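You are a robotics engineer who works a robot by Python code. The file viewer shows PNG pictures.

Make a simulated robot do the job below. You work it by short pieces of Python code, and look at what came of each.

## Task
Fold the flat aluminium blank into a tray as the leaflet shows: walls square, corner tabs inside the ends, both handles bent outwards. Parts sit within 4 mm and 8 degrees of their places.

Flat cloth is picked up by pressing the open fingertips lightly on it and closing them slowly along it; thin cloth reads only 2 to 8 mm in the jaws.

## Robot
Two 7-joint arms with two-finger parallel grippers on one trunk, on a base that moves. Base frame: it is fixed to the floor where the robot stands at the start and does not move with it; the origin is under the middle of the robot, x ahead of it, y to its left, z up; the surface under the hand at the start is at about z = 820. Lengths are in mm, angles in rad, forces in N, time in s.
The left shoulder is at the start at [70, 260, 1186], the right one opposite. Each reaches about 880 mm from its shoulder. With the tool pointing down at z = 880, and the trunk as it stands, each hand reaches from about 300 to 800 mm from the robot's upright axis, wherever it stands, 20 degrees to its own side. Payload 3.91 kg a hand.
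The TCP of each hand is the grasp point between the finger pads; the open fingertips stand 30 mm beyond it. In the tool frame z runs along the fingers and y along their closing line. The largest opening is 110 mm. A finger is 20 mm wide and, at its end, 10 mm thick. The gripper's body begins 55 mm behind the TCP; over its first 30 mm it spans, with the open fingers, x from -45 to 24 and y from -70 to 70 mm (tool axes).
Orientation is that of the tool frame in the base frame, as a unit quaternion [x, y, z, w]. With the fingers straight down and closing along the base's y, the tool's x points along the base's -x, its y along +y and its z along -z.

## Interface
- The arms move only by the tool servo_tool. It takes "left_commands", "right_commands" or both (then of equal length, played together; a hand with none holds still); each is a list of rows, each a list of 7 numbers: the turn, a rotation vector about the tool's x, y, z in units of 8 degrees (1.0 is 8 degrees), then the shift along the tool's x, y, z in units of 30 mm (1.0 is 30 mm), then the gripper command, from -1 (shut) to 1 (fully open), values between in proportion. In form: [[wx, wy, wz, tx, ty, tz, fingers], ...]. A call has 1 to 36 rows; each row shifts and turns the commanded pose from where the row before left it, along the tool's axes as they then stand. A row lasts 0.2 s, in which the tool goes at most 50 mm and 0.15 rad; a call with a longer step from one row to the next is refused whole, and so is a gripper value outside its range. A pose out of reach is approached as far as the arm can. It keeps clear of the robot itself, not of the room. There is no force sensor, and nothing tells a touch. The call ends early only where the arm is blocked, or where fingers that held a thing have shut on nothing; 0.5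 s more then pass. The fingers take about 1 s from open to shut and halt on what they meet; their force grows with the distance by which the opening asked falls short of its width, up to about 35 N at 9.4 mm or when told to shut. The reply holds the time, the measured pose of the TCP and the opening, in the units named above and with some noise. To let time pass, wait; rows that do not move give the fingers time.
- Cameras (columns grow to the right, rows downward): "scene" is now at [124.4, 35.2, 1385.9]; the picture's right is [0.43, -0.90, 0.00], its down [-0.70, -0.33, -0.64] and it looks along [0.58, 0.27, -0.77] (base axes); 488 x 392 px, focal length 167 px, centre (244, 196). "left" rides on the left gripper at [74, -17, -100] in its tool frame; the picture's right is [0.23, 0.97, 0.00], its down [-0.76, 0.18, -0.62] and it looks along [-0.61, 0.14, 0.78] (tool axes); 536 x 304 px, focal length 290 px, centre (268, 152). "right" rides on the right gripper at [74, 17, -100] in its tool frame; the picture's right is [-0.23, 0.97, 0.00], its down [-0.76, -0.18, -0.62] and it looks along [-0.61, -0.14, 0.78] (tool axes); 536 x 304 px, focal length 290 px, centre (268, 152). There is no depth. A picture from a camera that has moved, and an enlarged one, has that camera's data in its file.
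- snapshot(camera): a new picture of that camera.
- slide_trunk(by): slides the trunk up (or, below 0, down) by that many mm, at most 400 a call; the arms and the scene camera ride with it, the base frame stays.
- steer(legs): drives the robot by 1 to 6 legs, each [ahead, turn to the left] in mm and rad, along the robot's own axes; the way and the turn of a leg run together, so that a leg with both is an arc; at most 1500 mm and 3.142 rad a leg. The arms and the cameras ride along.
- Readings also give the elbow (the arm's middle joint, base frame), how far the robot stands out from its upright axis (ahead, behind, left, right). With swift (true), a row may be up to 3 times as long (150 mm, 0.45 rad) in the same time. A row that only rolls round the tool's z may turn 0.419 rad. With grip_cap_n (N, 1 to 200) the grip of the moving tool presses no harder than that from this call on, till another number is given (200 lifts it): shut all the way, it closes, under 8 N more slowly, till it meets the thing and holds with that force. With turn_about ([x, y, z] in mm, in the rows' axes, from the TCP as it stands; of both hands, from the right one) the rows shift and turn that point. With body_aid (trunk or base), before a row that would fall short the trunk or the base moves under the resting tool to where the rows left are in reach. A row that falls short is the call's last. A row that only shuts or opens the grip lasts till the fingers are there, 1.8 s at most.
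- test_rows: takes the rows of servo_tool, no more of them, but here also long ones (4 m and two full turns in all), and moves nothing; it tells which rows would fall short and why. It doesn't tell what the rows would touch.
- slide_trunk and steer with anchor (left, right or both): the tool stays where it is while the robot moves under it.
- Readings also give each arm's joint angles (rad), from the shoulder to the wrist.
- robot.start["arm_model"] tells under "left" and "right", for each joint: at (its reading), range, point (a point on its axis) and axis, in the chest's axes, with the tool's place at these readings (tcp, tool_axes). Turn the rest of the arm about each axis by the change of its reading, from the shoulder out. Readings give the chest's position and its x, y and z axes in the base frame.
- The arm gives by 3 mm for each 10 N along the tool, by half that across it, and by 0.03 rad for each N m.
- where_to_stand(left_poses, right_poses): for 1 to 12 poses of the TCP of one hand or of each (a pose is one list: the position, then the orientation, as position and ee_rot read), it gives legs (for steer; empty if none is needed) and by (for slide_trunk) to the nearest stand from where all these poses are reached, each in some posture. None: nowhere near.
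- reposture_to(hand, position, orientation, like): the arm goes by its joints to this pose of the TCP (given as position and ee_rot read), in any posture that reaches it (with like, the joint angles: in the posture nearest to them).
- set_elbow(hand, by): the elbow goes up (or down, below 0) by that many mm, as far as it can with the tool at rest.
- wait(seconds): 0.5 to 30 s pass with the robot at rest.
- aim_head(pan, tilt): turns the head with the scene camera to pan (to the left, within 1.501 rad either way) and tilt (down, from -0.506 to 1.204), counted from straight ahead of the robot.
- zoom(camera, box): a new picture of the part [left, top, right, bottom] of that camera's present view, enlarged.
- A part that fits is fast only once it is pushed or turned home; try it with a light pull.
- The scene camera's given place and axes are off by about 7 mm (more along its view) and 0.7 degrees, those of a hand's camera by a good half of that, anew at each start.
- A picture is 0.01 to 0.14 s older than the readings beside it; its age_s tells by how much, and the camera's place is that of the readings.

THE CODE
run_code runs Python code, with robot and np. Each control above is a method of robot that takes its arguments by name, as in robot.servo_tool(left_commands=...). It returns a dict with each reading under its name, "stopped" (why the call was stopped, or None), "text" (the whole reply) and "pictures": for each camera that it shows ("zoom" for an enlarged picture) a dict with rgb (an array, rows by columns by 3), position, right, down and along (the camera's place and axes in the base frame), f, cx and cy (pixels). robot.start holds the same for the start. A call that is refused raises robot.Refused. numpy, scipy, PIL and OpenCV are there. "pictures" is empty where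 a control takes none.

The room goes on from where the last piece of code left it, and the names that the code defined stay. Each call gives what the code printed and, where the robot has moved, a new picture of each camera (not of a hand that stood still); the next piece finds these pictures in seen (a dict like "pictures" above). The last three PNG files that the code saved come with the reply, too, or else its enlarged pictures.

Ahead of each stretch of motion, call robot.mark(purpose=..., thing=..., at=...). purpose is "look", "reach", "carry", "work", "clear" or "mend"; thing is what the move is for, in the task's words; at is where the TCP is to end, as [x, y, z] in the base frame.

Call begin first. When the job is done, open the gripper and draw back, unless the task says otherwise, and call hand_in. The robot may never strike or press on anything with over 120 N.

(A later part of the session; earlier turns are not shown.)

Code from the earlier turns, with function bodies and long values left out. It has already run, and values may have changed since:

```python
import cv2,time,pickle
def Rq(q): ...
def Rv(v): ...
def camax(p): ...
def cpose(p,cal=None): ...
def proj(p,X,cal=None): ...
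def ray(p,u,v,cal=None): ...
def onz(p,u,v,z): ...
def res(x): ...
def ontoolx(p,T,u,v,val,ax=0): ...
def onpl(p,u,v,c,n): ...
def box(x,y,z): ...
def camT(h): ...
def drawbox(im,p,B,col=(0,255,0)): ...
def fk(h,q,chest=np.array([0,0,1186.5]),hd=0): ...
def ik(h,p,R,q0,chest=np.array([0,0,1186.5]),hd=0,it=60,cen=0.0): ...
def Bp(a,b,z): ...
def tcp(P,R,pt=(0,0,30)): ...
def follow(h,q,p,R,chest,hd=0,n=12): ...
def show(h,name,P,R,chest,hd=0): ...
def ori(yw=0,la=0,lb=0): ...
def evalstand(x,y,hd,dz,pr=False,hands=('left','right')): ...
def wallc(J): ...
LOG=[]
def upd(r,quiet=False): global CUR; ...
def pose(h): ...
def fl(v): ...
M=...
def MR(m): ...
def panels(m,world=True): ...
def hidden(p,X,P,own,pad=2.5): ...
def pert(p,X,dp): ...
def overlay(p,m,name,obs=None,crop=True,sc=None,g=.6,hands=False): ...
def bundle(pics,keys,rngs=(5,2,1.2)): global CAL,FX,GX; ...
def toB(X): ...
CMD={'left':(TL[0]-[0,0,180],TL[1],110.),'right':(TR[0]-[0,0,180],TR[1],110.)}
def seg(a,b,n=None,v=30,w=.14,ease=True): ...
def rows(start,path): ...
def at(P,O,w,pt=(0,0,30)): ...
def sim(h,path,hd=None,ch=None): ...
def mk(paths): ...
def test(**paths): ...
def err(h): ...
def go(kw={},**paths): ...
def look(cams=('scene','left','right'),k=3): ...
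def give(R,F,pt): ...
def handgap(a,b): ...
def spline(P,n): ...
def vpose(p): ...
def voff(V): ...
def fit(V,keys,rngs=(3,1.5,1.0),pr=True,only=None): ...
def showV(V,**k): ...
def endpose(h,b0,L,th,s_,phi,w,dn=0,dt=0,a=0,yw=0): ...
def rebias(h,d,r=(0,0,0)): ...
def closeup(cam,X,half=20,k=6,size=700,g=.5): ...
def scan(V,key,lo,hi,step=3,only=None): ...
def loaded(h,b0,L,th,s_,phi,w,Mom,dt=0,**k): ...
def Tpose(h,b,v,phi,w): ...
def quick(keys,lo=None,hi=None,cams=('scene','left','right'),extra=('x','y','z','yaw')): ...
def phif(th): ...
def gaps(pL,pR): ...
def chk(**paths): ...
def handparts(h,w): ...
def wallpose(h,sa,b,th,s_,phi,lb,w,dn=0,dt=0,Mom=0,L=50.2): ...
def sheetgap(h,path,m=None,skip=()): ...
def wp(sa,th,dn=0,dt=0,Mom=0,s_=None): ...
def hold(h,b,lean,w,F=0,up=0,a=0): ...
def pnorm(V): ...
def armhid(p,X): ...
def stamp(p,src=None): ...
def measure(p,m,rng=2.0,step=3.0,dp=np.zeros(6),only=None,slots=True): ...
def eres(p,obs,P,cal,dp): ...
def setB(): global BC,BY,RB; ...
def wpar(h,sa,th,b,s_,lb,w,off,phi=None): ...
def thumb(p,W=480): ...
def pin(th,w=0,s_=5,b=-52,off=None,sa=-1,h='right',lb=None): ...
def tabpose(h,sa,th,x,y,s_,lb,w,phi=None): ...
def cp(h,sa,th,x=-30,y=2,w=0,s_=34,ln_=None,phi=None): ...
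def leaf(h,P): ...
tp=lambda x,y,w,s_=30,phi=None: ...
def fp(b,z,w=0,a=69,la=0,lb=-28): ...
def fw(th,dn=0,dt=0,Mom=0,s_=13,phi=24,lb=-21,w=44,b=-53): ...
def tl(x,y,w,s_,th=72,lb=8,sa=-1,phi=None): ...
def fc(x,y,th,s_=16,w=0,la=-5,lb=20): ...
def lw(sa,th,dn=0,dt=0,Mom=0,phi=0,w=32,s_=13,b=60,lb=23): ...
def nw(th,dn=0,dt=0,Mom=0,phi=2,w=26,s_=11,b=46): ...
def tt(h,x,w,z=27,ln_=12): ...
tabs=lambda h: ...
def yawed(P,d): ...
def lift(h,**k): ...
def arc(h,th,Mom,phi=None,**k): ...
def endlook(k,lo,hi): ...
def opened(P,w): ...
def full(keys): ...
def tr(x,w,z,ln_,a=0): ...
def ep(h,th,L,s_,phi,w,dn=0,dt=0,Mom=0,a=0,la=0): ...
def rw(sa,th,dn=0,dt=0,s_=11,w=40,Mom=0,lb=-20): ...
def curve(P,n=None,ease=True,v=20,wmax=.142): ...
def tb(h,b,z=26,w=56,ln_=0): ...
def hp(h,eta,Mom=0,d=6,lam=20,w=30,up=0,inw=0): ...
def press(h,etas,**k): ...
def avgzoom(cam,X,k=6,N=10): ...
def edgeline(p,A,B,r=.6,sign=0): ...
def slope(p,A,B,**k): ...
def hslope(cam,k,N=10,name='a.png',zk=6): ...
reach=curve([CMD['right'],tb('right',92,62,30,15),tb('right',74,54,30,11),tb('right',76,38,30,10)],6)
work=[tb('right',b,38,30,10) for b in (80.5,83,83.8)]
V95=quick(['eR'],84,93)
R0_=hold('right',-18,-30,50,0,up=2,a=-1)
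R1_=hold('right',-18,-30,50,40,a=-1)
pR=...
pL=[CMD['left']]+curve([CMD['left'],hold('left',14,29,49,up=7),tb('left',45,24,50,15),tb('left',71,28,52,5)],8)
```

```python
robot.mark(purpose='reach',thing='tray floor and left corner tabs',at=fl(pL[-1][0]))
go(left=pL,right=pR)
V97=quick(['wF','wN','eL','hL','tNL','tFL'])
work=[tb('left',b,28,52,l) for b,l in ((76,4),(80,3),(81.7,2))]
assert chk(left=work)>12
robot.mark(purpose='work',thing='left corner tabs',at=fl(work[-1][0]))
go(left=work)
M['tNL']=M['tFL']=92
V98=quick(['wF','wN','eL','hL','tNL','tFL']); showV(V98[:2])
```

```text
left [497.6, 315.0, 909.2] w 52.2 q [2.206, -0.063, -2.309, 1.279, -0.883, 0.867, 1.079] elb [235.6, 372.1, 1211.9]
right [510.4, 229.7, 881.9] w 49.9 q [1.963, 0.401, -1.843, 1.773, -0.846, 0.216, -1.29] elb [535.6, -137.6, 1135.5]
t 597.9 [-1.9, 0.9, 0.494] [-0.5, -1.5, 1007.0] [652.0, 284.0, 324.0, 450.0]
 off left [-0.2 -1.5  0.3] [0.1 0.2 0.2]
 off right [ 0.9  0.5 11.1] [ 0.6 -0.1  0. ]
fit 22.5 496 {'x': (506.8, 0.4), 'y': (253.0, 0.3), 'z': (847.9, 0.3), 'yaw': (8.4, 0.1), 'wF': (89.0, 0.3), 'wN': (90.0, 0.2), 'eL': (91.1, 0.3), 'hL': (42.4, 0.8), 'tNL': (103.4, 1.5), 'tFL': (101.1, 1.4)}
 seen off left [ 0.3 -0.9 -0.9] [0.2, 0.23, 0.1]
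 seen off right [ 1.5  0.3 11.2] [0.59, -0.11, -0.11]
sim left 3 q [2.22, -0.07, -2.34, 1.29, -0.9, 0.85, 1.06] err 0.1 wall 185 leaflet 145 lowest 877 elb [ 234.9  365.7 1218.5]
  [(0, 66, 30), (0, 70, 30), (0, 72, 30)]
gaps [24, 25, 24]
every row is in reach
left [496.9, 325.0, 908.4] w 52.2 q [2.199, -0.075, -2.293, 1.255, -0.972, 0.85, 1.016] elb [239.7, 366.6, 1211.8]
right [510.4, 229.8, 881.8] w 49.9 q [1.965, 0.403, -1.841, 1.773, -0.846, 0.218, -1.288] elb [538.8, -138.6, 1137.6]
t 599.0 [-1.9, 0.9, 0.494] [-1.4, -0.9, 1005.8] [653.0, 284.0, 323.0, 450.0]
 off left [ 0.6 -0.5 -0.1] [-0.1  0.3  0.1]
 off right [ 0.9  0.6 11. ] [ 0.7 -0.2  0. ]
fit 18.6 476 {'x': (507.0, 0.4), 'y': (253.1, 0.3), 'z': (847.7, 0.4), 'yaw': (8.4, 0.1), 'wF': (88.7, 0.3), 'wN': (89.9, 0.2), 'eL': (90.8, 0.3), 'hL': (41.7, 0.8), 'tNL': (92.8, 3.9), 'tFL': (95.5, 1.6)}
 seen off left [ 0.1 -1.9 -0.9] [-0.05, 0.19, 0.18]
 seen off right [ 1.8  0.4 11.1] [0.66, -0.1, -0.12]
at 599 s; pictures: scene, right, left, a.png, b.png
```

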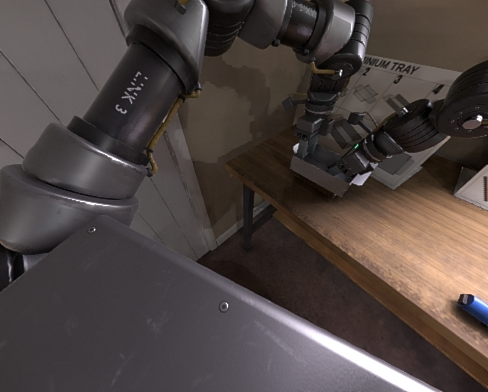

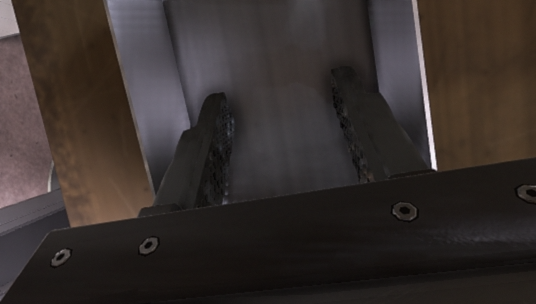

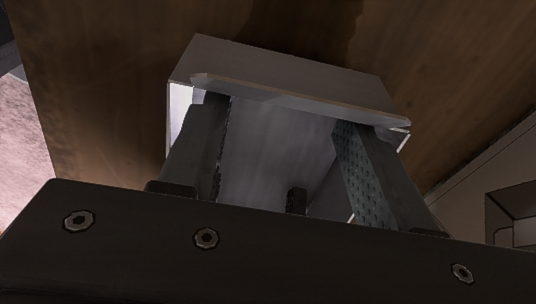

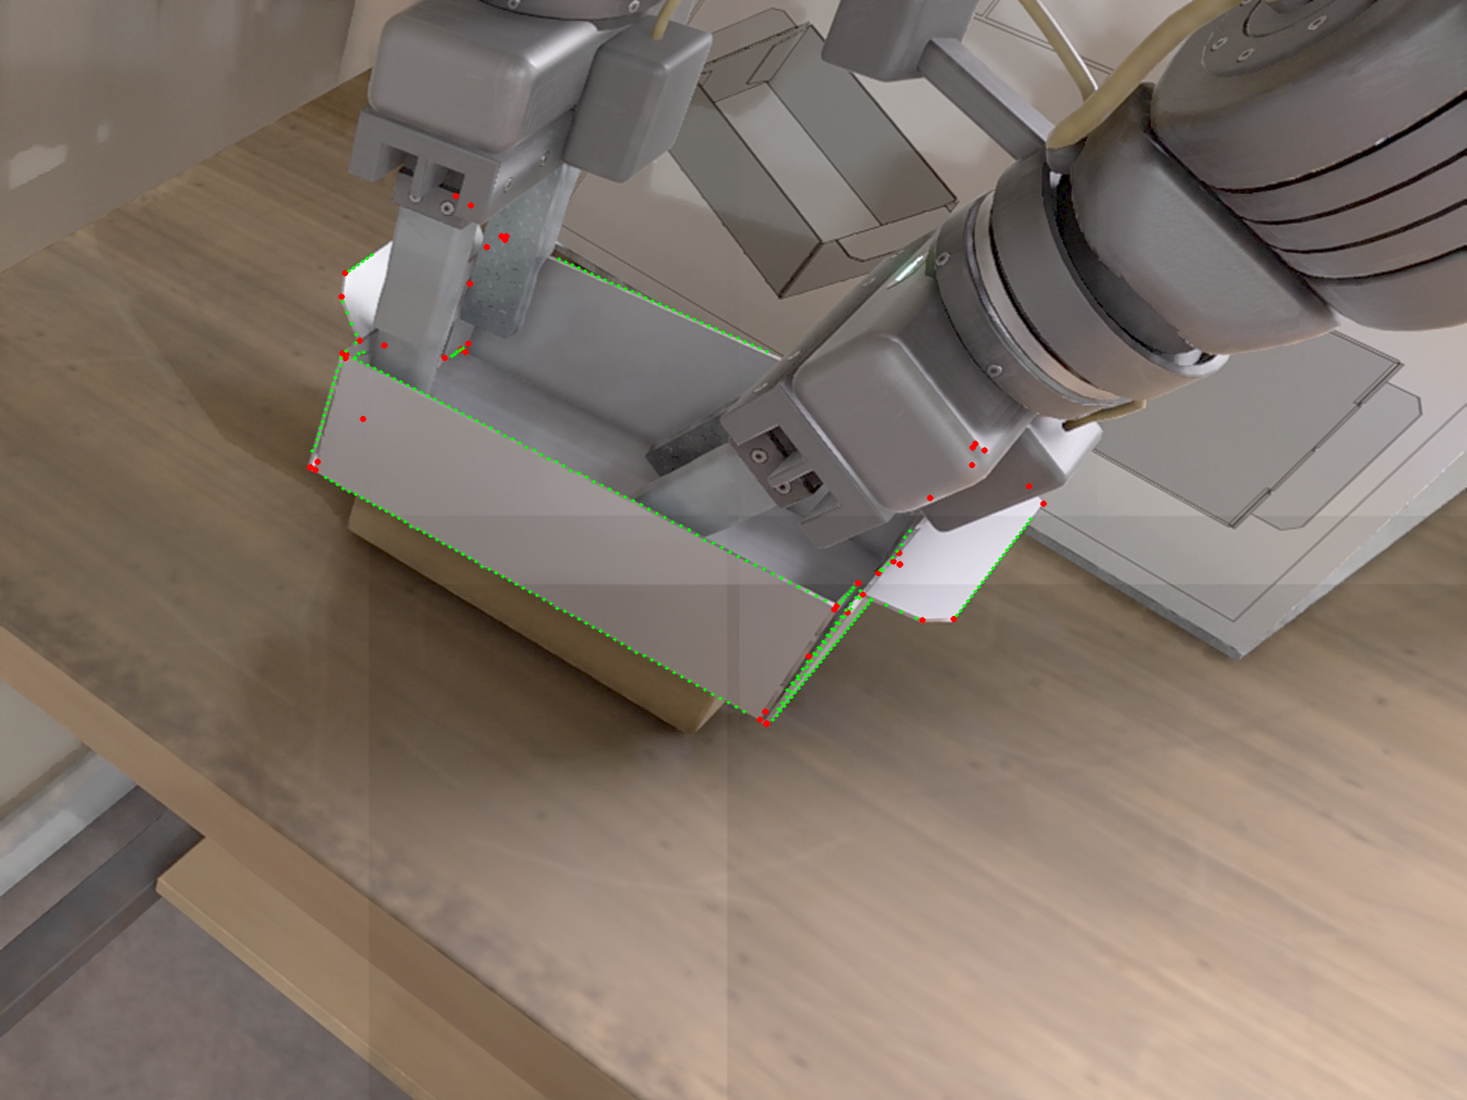

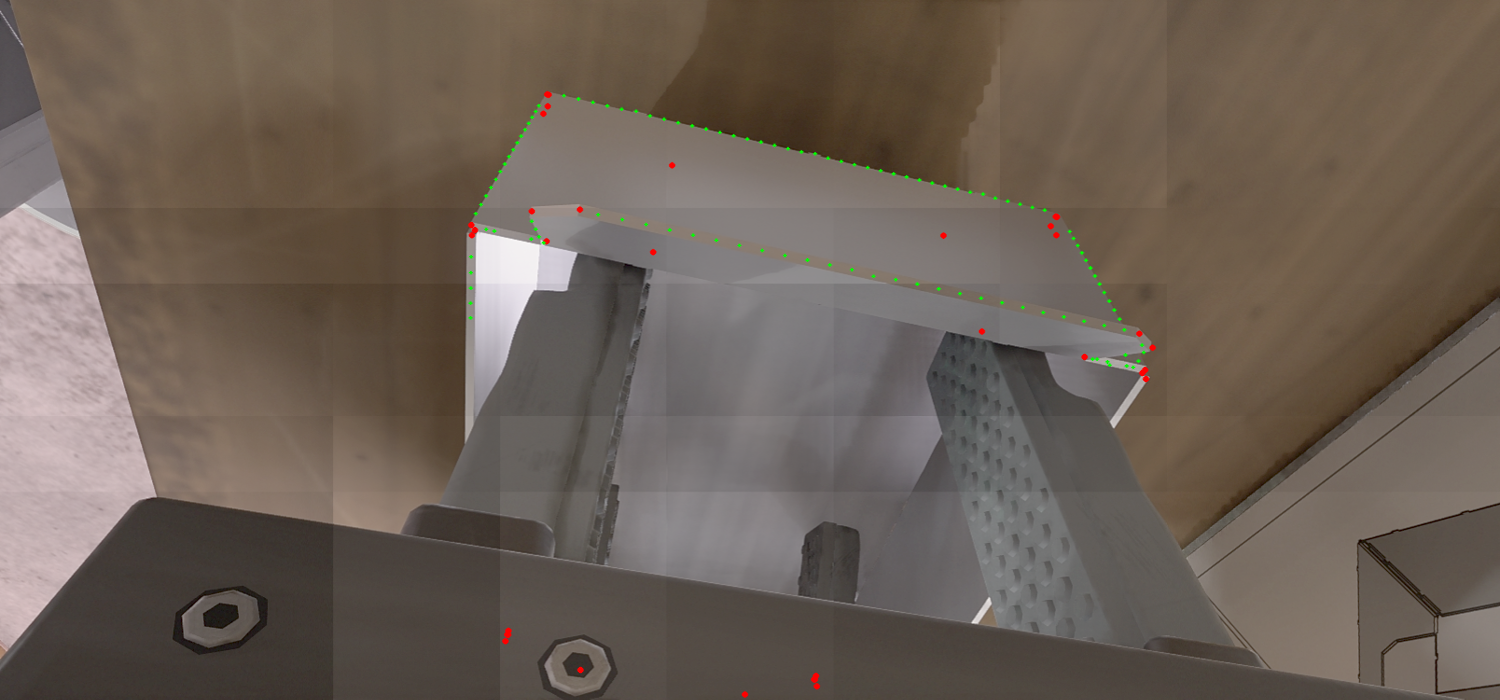

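```python
print(M)
print(CMD)
for c in ('scene','left','right'):
    r=robot.snapshot(camera=c)
    from PIL import Image
    im=Image.fromarray(r['pictures'][c]['rgb']); im=im.resize((im.width*2,im.height*2),Image.LANCZOS); im.save(f'/tmp/now_{c}.png')
print(r['text'])
```

```text
{'x': np.float64(507.0466289148528), 'y': np.float64(253.05523388898624), 'z': np.float64(847.713721248904), 'yaw': np.float64(8.362540162914424), 'ra': 0.0, 'rb': 0.0, 'A': np.float64(49.92019040760662), 'Hw': np.float64(50.17955764573815), 'Bw': np.float64(82.84822116233201), 't0': np.float64(3.817920047417646), 't1': np.float64(10.150238196374215), 'Lt': np.float64(24.18482468885424), 'Be': np.float64(84.97052352188548), 'He': np.float64(49.97745284913529), 'Ae': np.float64(50.17783733703501), 'Ah': np.float64(40.12675298680142), 'Lh': np.float64(22.12970502150841), 'ch': 6.0, 'wF': np.float64(88.68020646306765), 'wN': np.float64(89.87906165834396), 'eL': np.float64(90.84558635094429), 'eR': np.float64(88.72360823550213), 'hL': np.float64(41.670444012486996), 'hR': 84, 'tFL': np.float64(95.45110359692403), 'tFR': 91, 'tNL': np.float64(92.80319212415122), 'tNR': np.float64(90.6125846074453), 't2': 1.5}
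{'left': (array([496.2, 325.4, 908.5]), array([[-0.1,  1. ,  0. ],
       [ 1. ,  0.1, -0. ],
       [-0. , -0. , -1. ]]), 52), 'right': (array([509.6, 229.1, 870.8]), array([[-0.1,  1. , -0.1],
       [ 0.9,  0.1,  0.5],
       [ 0.5,  0. , -0.9]]), np.float64(50.0))}
taken
at 599 s; pictures: now_scene.png, now_left.png, now_right.png
```

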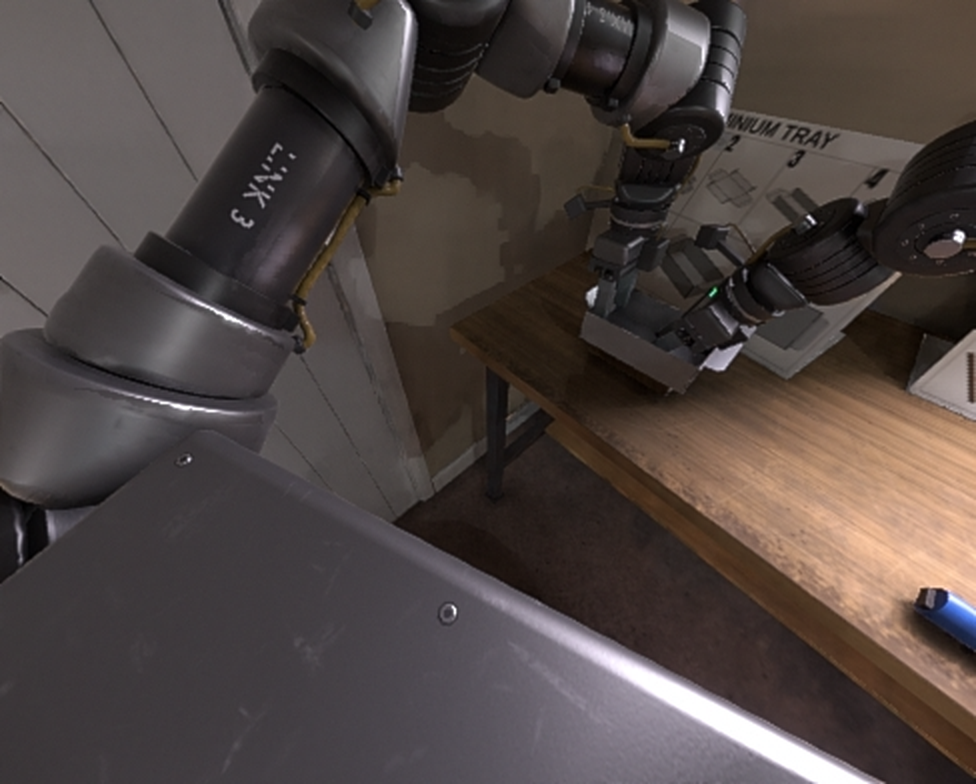

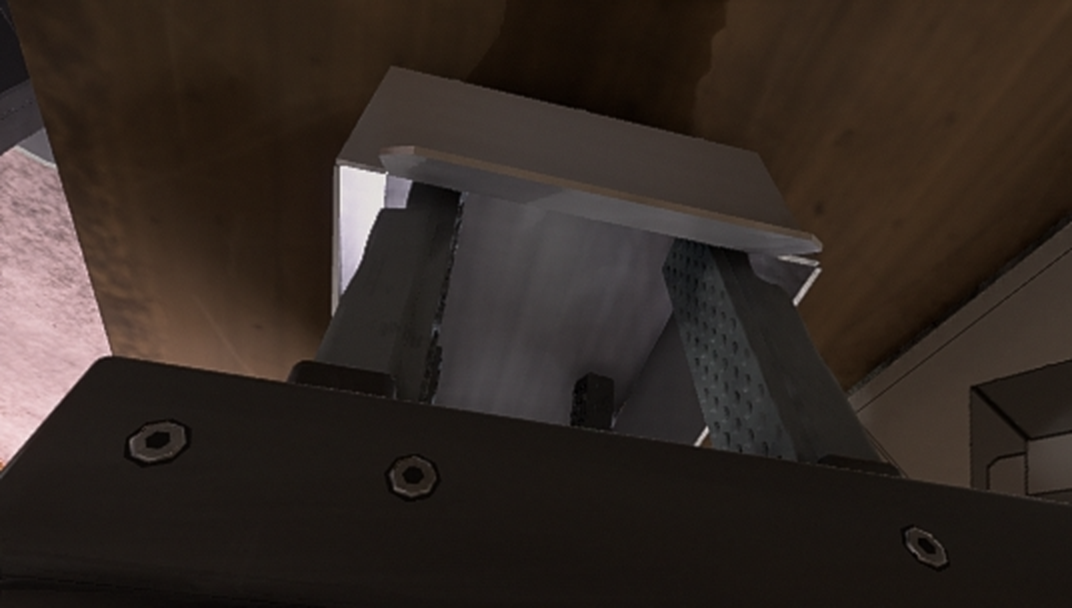

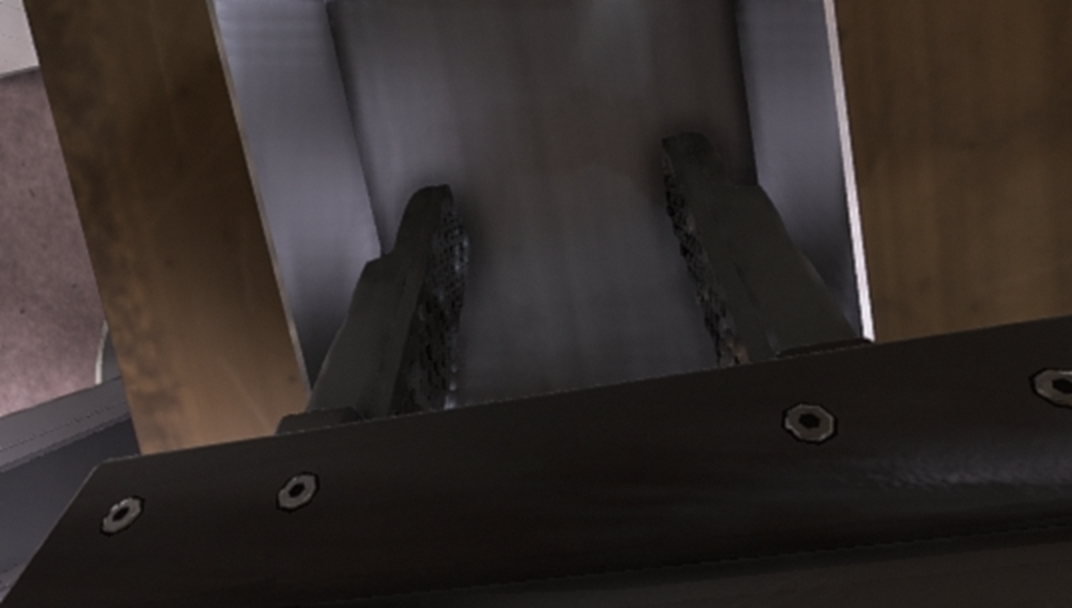

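```python
p=[tb('left',83.1,28,52,2)]
chk(left=p)
robot.mark(purpose='work',thing='left corner tabs',at=p[-1][0].tolist())
go(left=p)
V=quick(['tFL','tNL','eL','hL'])
showV(V)
```

```text
sim left 1 q [2.2, -0.06, -2.29, 1.27, -0.97, 0.84, 1.02] err 0.1 wall 187 leaflet 146 lowest 877 elb [ 236.4  370.  1212.1]
  [(0, 73, 30)]
gaps [26]
every row is in reach
left [495.9, 324.5, 908.9] w 52.2 q [2.199, -0.073, -2.295, 1.255, -0.972, 0.85, 1.012] elb [238.1, 367.4, 1210.3]
right [510.4, 229.8, 881.8] w 49.9 q [1.963, 0.403, -1.841, 1.773, -0.846, 0.218, -1.288] elb [538.8, -138.6, 1137.6]
t 599.5 [-1.9, 0.9, 0.494] [-1.4, -0.9, 1005.8] [654.0, 284.0, 324.0, 450.0]
 off left [-0.4 -2.2  0.4] [-0.2  0.2  0.1]
 off right [ 0.9  0.6 11. ] [ 0.7 -0.1  0. ]
fit 17.5 470 {'x': (506.8, 0.3), 'y': (253.2, 0.3), 'z': (848.2, 0.3), 'yaw': (8.4, 0.1), 'tFL': (95.8, 1.6), 'tNL': (90.3, 6.2), 'eL': (90.9, 0.3), 'hL': (42.2, 0.8)}
 seen off left [-0.  -1.2  0.3] [-0.21, 0.21, 0.08]
 seen off right [ 1.6 -0.6 11.6] [0.7, -0.16, -0.13]
at 600 s; pictures: scene, a.png, b.png, c.png
```

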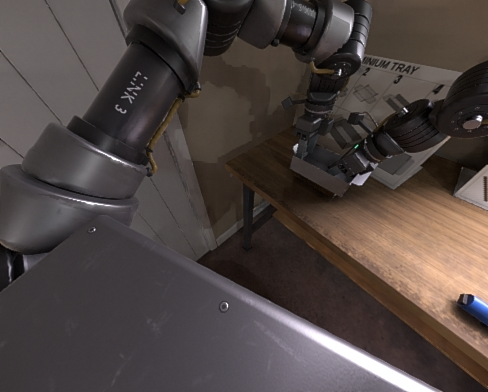

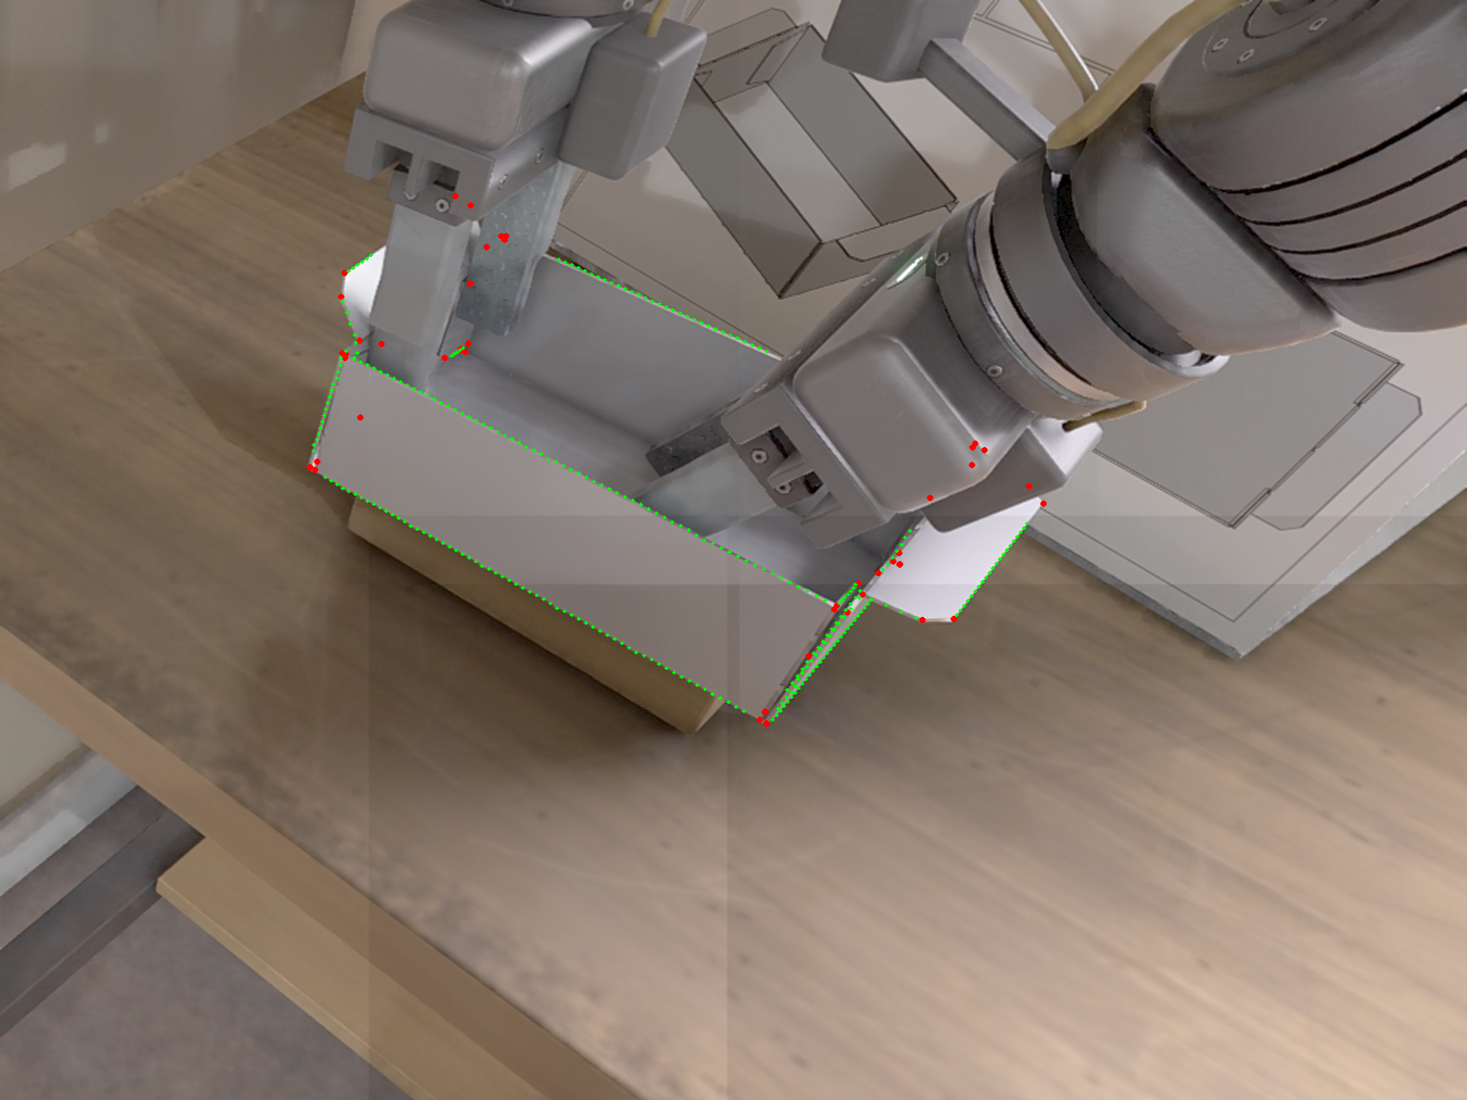

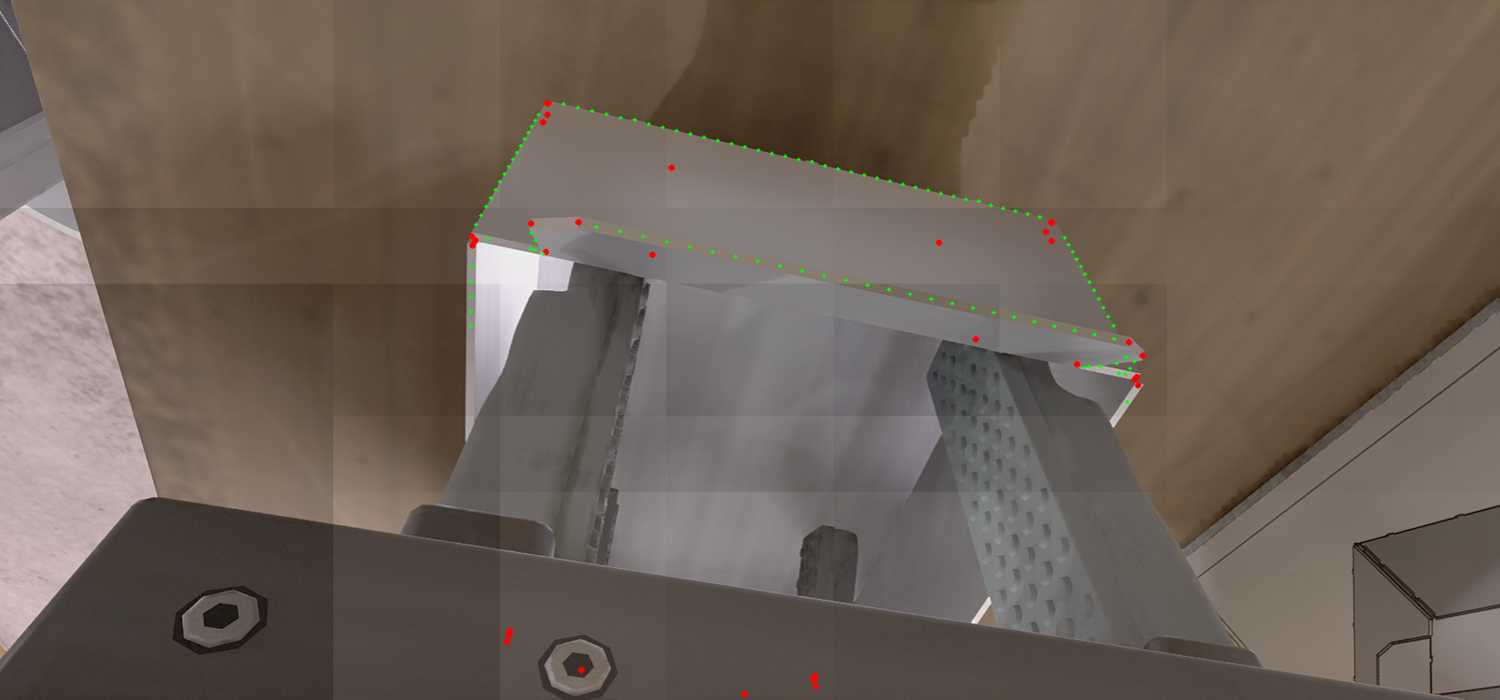

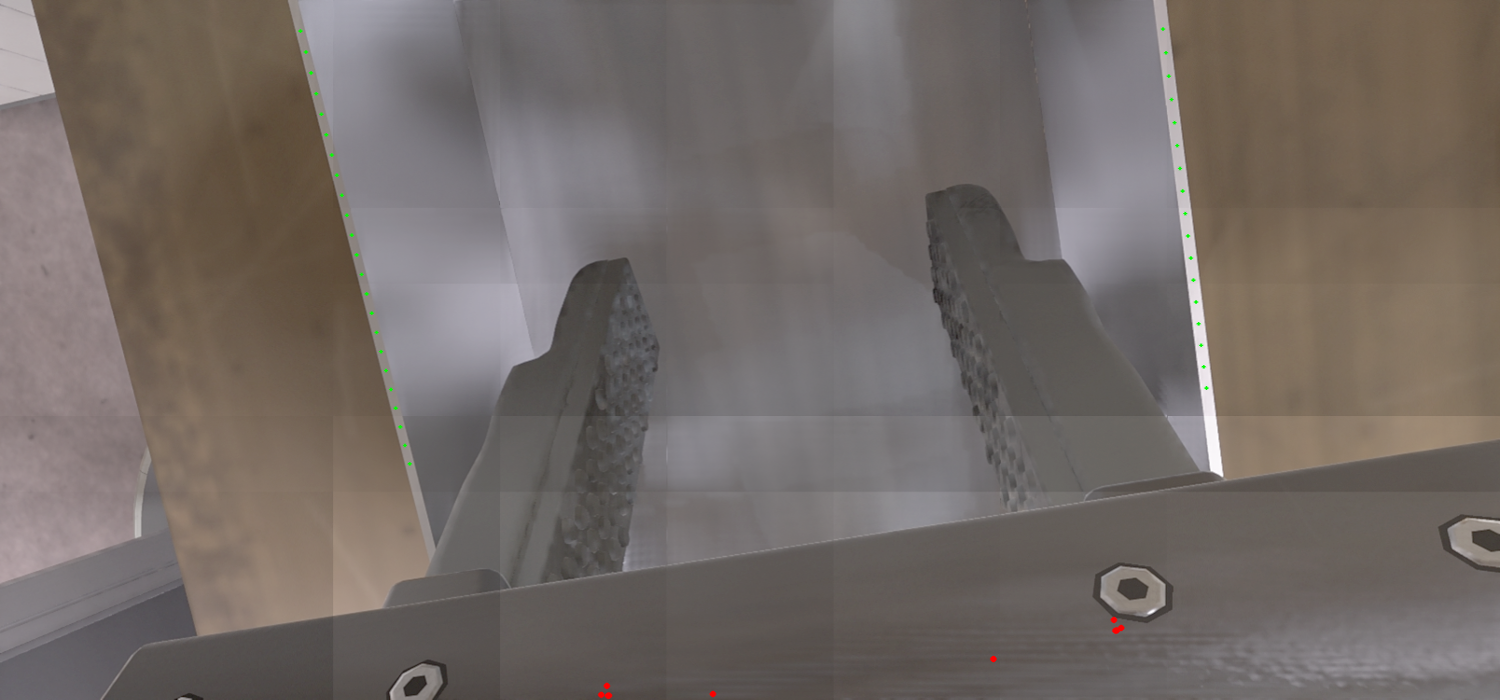

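```python
P=panels(M)
ims=[]
for k in ('tFL','tNL'):
    Q=P[k]; top=Q[np.argsort(Q[:,2])[-2:]]
    c=top.mean(0)
    p=avgzoom('left',c,6,8)
    a=np.sqrt(p['rgb']); lo,hi=np.percentile(a,[.2,99.8]); a=np.clip((a-lo)/(hi-lo)*255,0,255).astype(np.uint8)
    a=cv2.resize(a,None,fx=2.5,fy=2.5,interpolation=cv2.INTER_CUBIC)
    ims.append(a)
Image.fromarray(np.vstack(ims)).save('a.png')
```

```text
at 600 s; pictures: a.png
```

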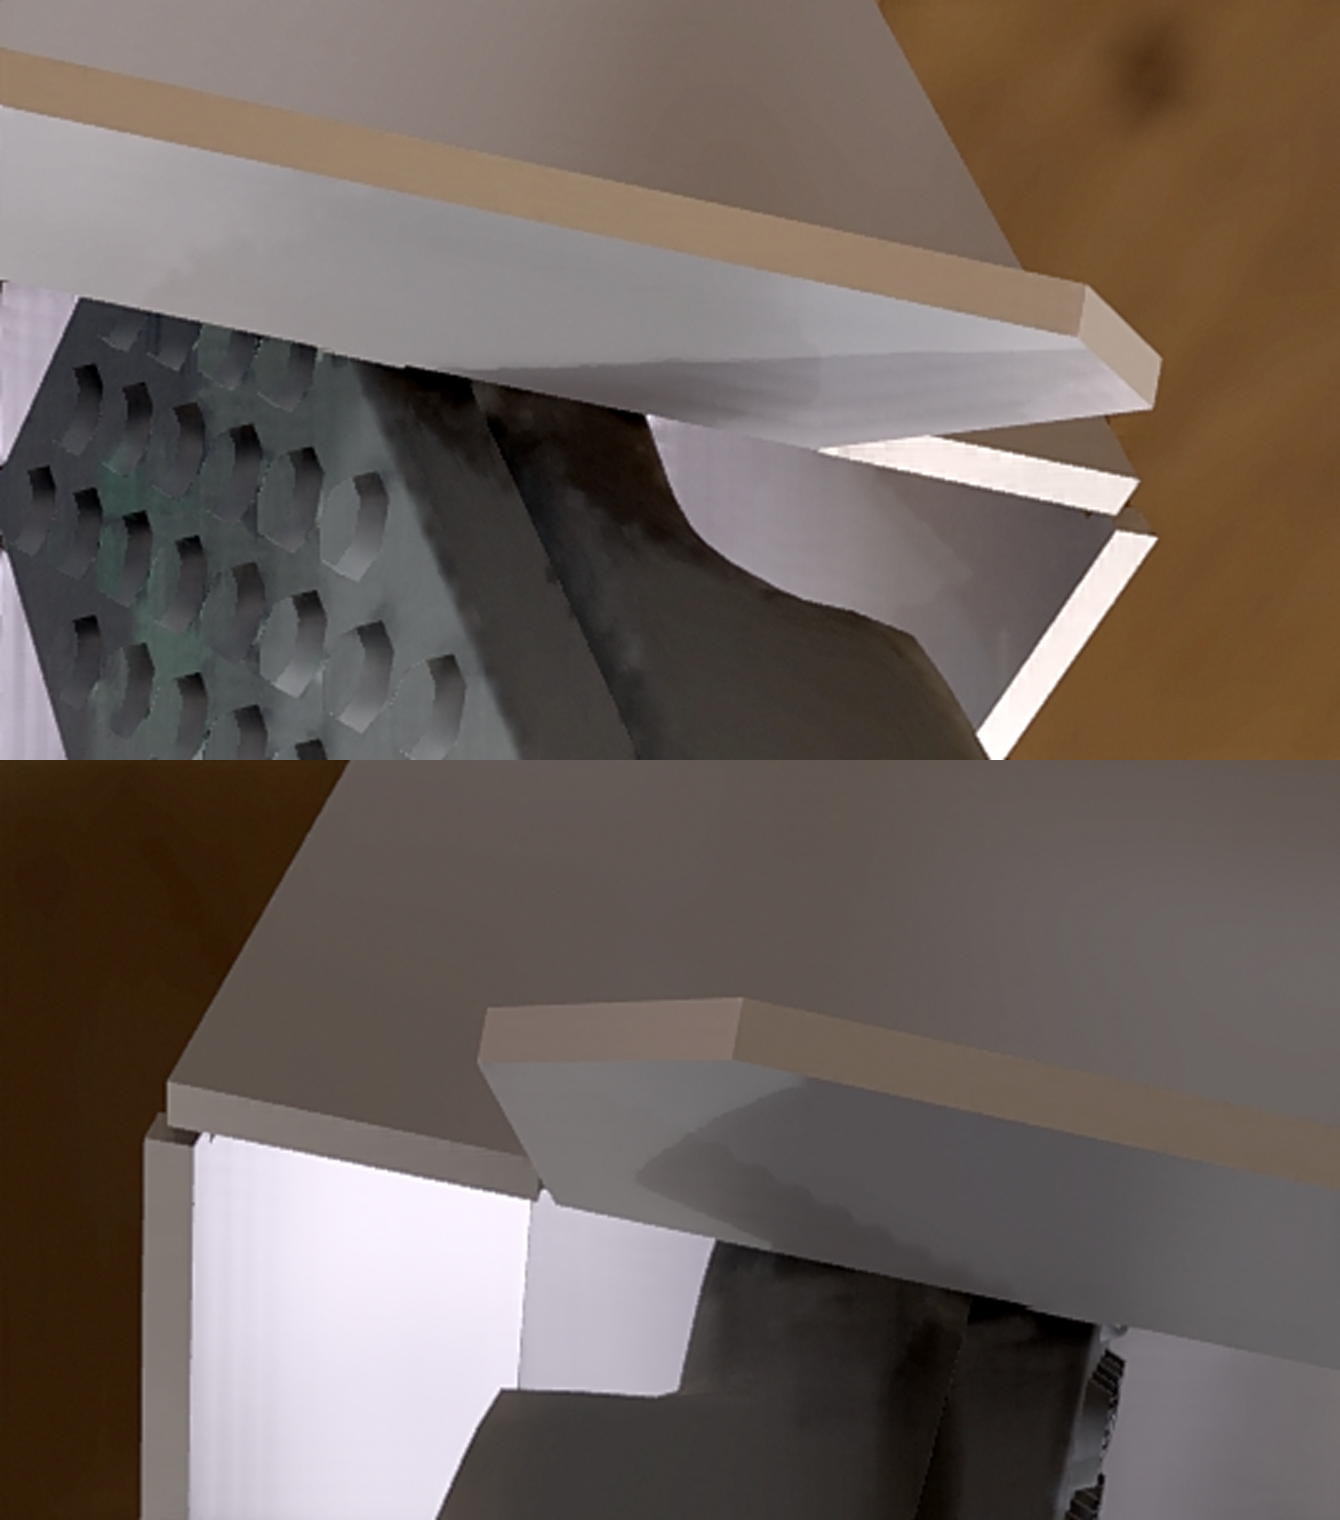

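```python
P=panels(M)
c=(P['tNL'].mean(0)+P['tFL'].mean(0))/2+[0,0,15]
p=avgzoom('scene',c,6,16)
a=np.sqrt(p['rgb']); u=proj(p,c)[0]
a=cv2.getRectSubPix(a.astype(np.float32),(220,220),(float(u[0]),float(u[1])))
lo,hi=np.percentile(a,[.2,99.]); a=np.clip((a-lo)/(hi-lo)*255,0,255).astype(np.uint8)
Image.fromarray(cv2.resize(a,None,fx=5,fy=5,interpolation=cv2.INTER_CUBIC)).save('a.png')
for i in range(5):
    r=robot.snapshot(camera='left')
print(err('left'))
print([ (l.get('t'),l.get('left_position')) for l in LOG[-6:]])
```

```text
(array([-0.4, -2.2,  0.4]), array([-0.2,  0.2,  0.1]))
[(592.8, [506.1, 273.0, 881.7]), (595.0, [506.1, 272.9, 881.7]), (595.5, [506.1, 272.9, 881.7]), (597.9, [497.6, 315.0, 909.2]), (599.0, [496.9, 325.0, 908.4]), (599.5, [495.9, 324.5, 908.9])]
at 600 s; pictures: a.png
```

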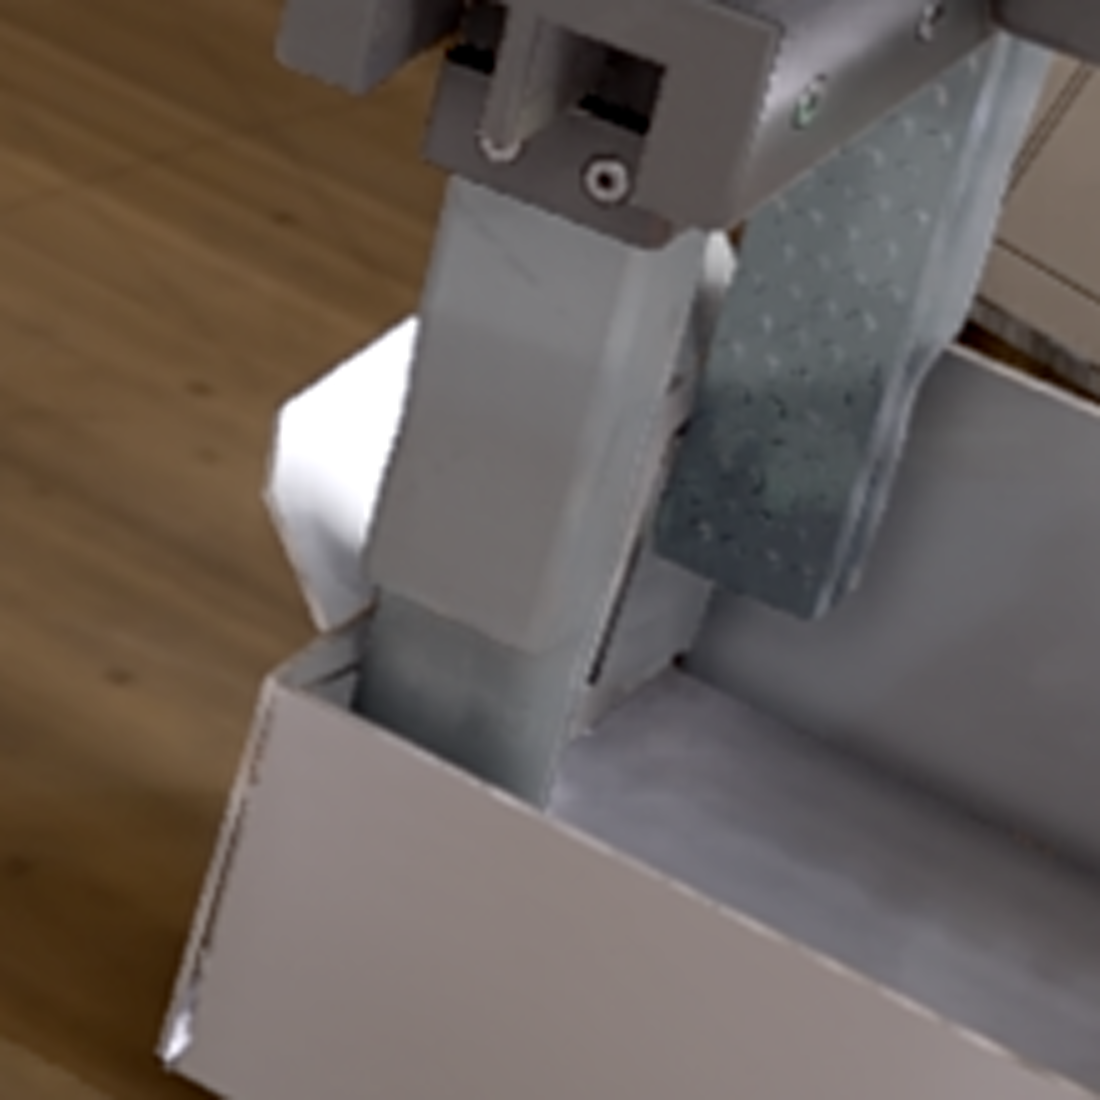

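```python
M['tFL']=92; M['tNL']=92
reach=curve([CMD['left'],tb('left',77,38,46,4),tb('left',80,66,34,12),hp('left',41,up=8,inw=4),hp('left',41,up=3)],8)
pr=press('left',(44,52,62,74,87,100,112,123,133,141),d=5.2)
print(sheetgap('left',reach))
chk(left=reach+pr)
ms=[dict(M,hL=e) for e in (44,52,62,74,87,100,112,123,133,140)]
print(sheetgap('left',[hp('left',e,0,d=5.2) for e in (44,52,62,74,87,100,112,123,133,140)],ms))
print(handparts('left',30).keys())
print(np.round(toB(np.array([M['x'],M['y'],M['z']])),2))
```

```text
['3 tipp/tFL', '6 tipm/tNL', '9 tipp/eL', '14 tipp/hL', '9 tipp/hL', '3 tipm/hL', '6 tipp/hL', '3 tipp/hL']
sim left 18 q [2.12, 0.17, -2.21, 1.27, -0.86, 0.91, 0.95] err 0.1 wall 99 leaflet 150 lowest 876 elb [ 209.   454.7 1186.3]
  [(0, 68, 37), (0, 67, 47), (0, 67, 58), (0, 70, 69), (0, 79, 72), (0, 89, 73), (0, 98, 74), (0, 103, 69), (0, 103, 64), (0, 105, 62), (0, 107, 58), (0, 109, 54), (0, 110, 49), (0, 110, 44), (0, 108, 38), (0, 107, 35), (0, 105, 33), (0, 103, 32)]
gaps [23, 26, 30, 38, 54, 68, 80, 86, 87, 89, 92, 94, 96, 96, 95, 94, 92, 90]
every row is in reach
['0 tipp/hL', '0 tipp/hL', '0 tipp/hL', '0 tipp/hL', '1 tipm/hL', '1 tipm/hL', '1 tipm/hL', '1 tipm/hL', '1 tipm/hL', '1 tipm/hL']
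dict_keys(['tipp', 'finp', 'tipm', 'finm', 'rail', 'house', 'bump', 'cam', 'cable', 'flange', 'wrist'])
[-0.2 -0.2 -0.4]
at 600 s; pictures: scene
```

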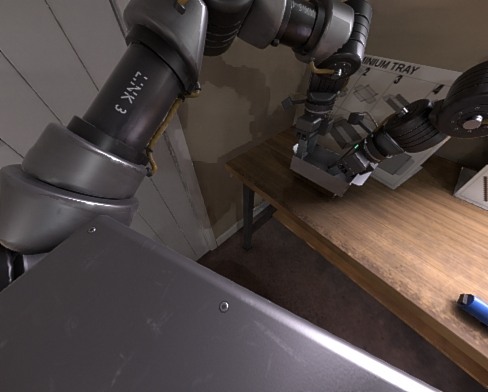

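```python
reach=curve([CMD['left'],tb('left',77,38,46,4),tb('left',80,68,34,12),hp('left',41,up=9,inw=5),hp('left',41,up=3)],8)
print(sheetgap('left',reach))
chk(left=reach)
robot.mark(purpose='reach',thing='left handle',at=reach[-1][0].tolist())
go(left=reach)
V=quick(['tFL','tNL','eL','hL'])
showV(V)
```

```text
['3 tipp/tFL', '6 tipm/tNL', '10 tipm/hL', '15 tipp/hL', '10 tipp/hL', '4 tipp/hL', '7 tipp/hL', '3 tipp/hL']
sim left 8 q [2.18, 0.15, -2.23, 1.22, -0.89, 1.0, 0.93] err 0.1 wall 111 leaflet 150 lowest 884 elb [ 203.5  442.4 1206.2]
  [(0, 68, 37), (0, 67, 47), (0, 67, 59), (0, 70, 71), (0, 79, 73), (0, 89, 74), (0, 98, 75), (0, 103, 69)]
gaps [23, 26, 30, 37, 53, 68, 81, 86]
every row is in reach
left [490.6, 363.3, 945.6] w 28.9 q [2.171, 0.14, -2.222, 1.208, -0.908, 1.0, 0.92] elb [206.1, 440.3, 1203.7]
right [510.3, 229.9, 881.8] w 49.9 q [1.963, 0.403, -1.841, 1.773, -0.846, 0.218, -1.288] elb [538.0, -142.7, 1137.9]
t 601.9 [-1.9, 0.9, 0.494] [-1.5, -0.8, 1005.7] [680.0, 284.0, 370.0, 450.0]
 off left [ 0.1 -2.2 -0.5] [ 0.1  0.  -0. ]
 off right [ 0.8  0.7 11. ] [ 0.7 -0.  -0.1]
fit 28.3 547 {'x': (507.0, 0.3), 'y': (253.2, 0.3), 'z': (848.0, 0.3), 'yaw': (8.5, 0.1), 'tFL': (89.2, 0.6), 'tNL': (89.9, 0.9), 'eL': (90.8, 0.3), 'hL': (42.4, 0.9)}
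 seen off left [ 0.1 -1.  -0.8] [0.0, 0.17, 0.01]
 seen off right [ 1.7 -0.5 11.4] [0.7, -0.15, -0.14]
at 602 s; pictures: scene, left, a.png, b.png, c.png
```

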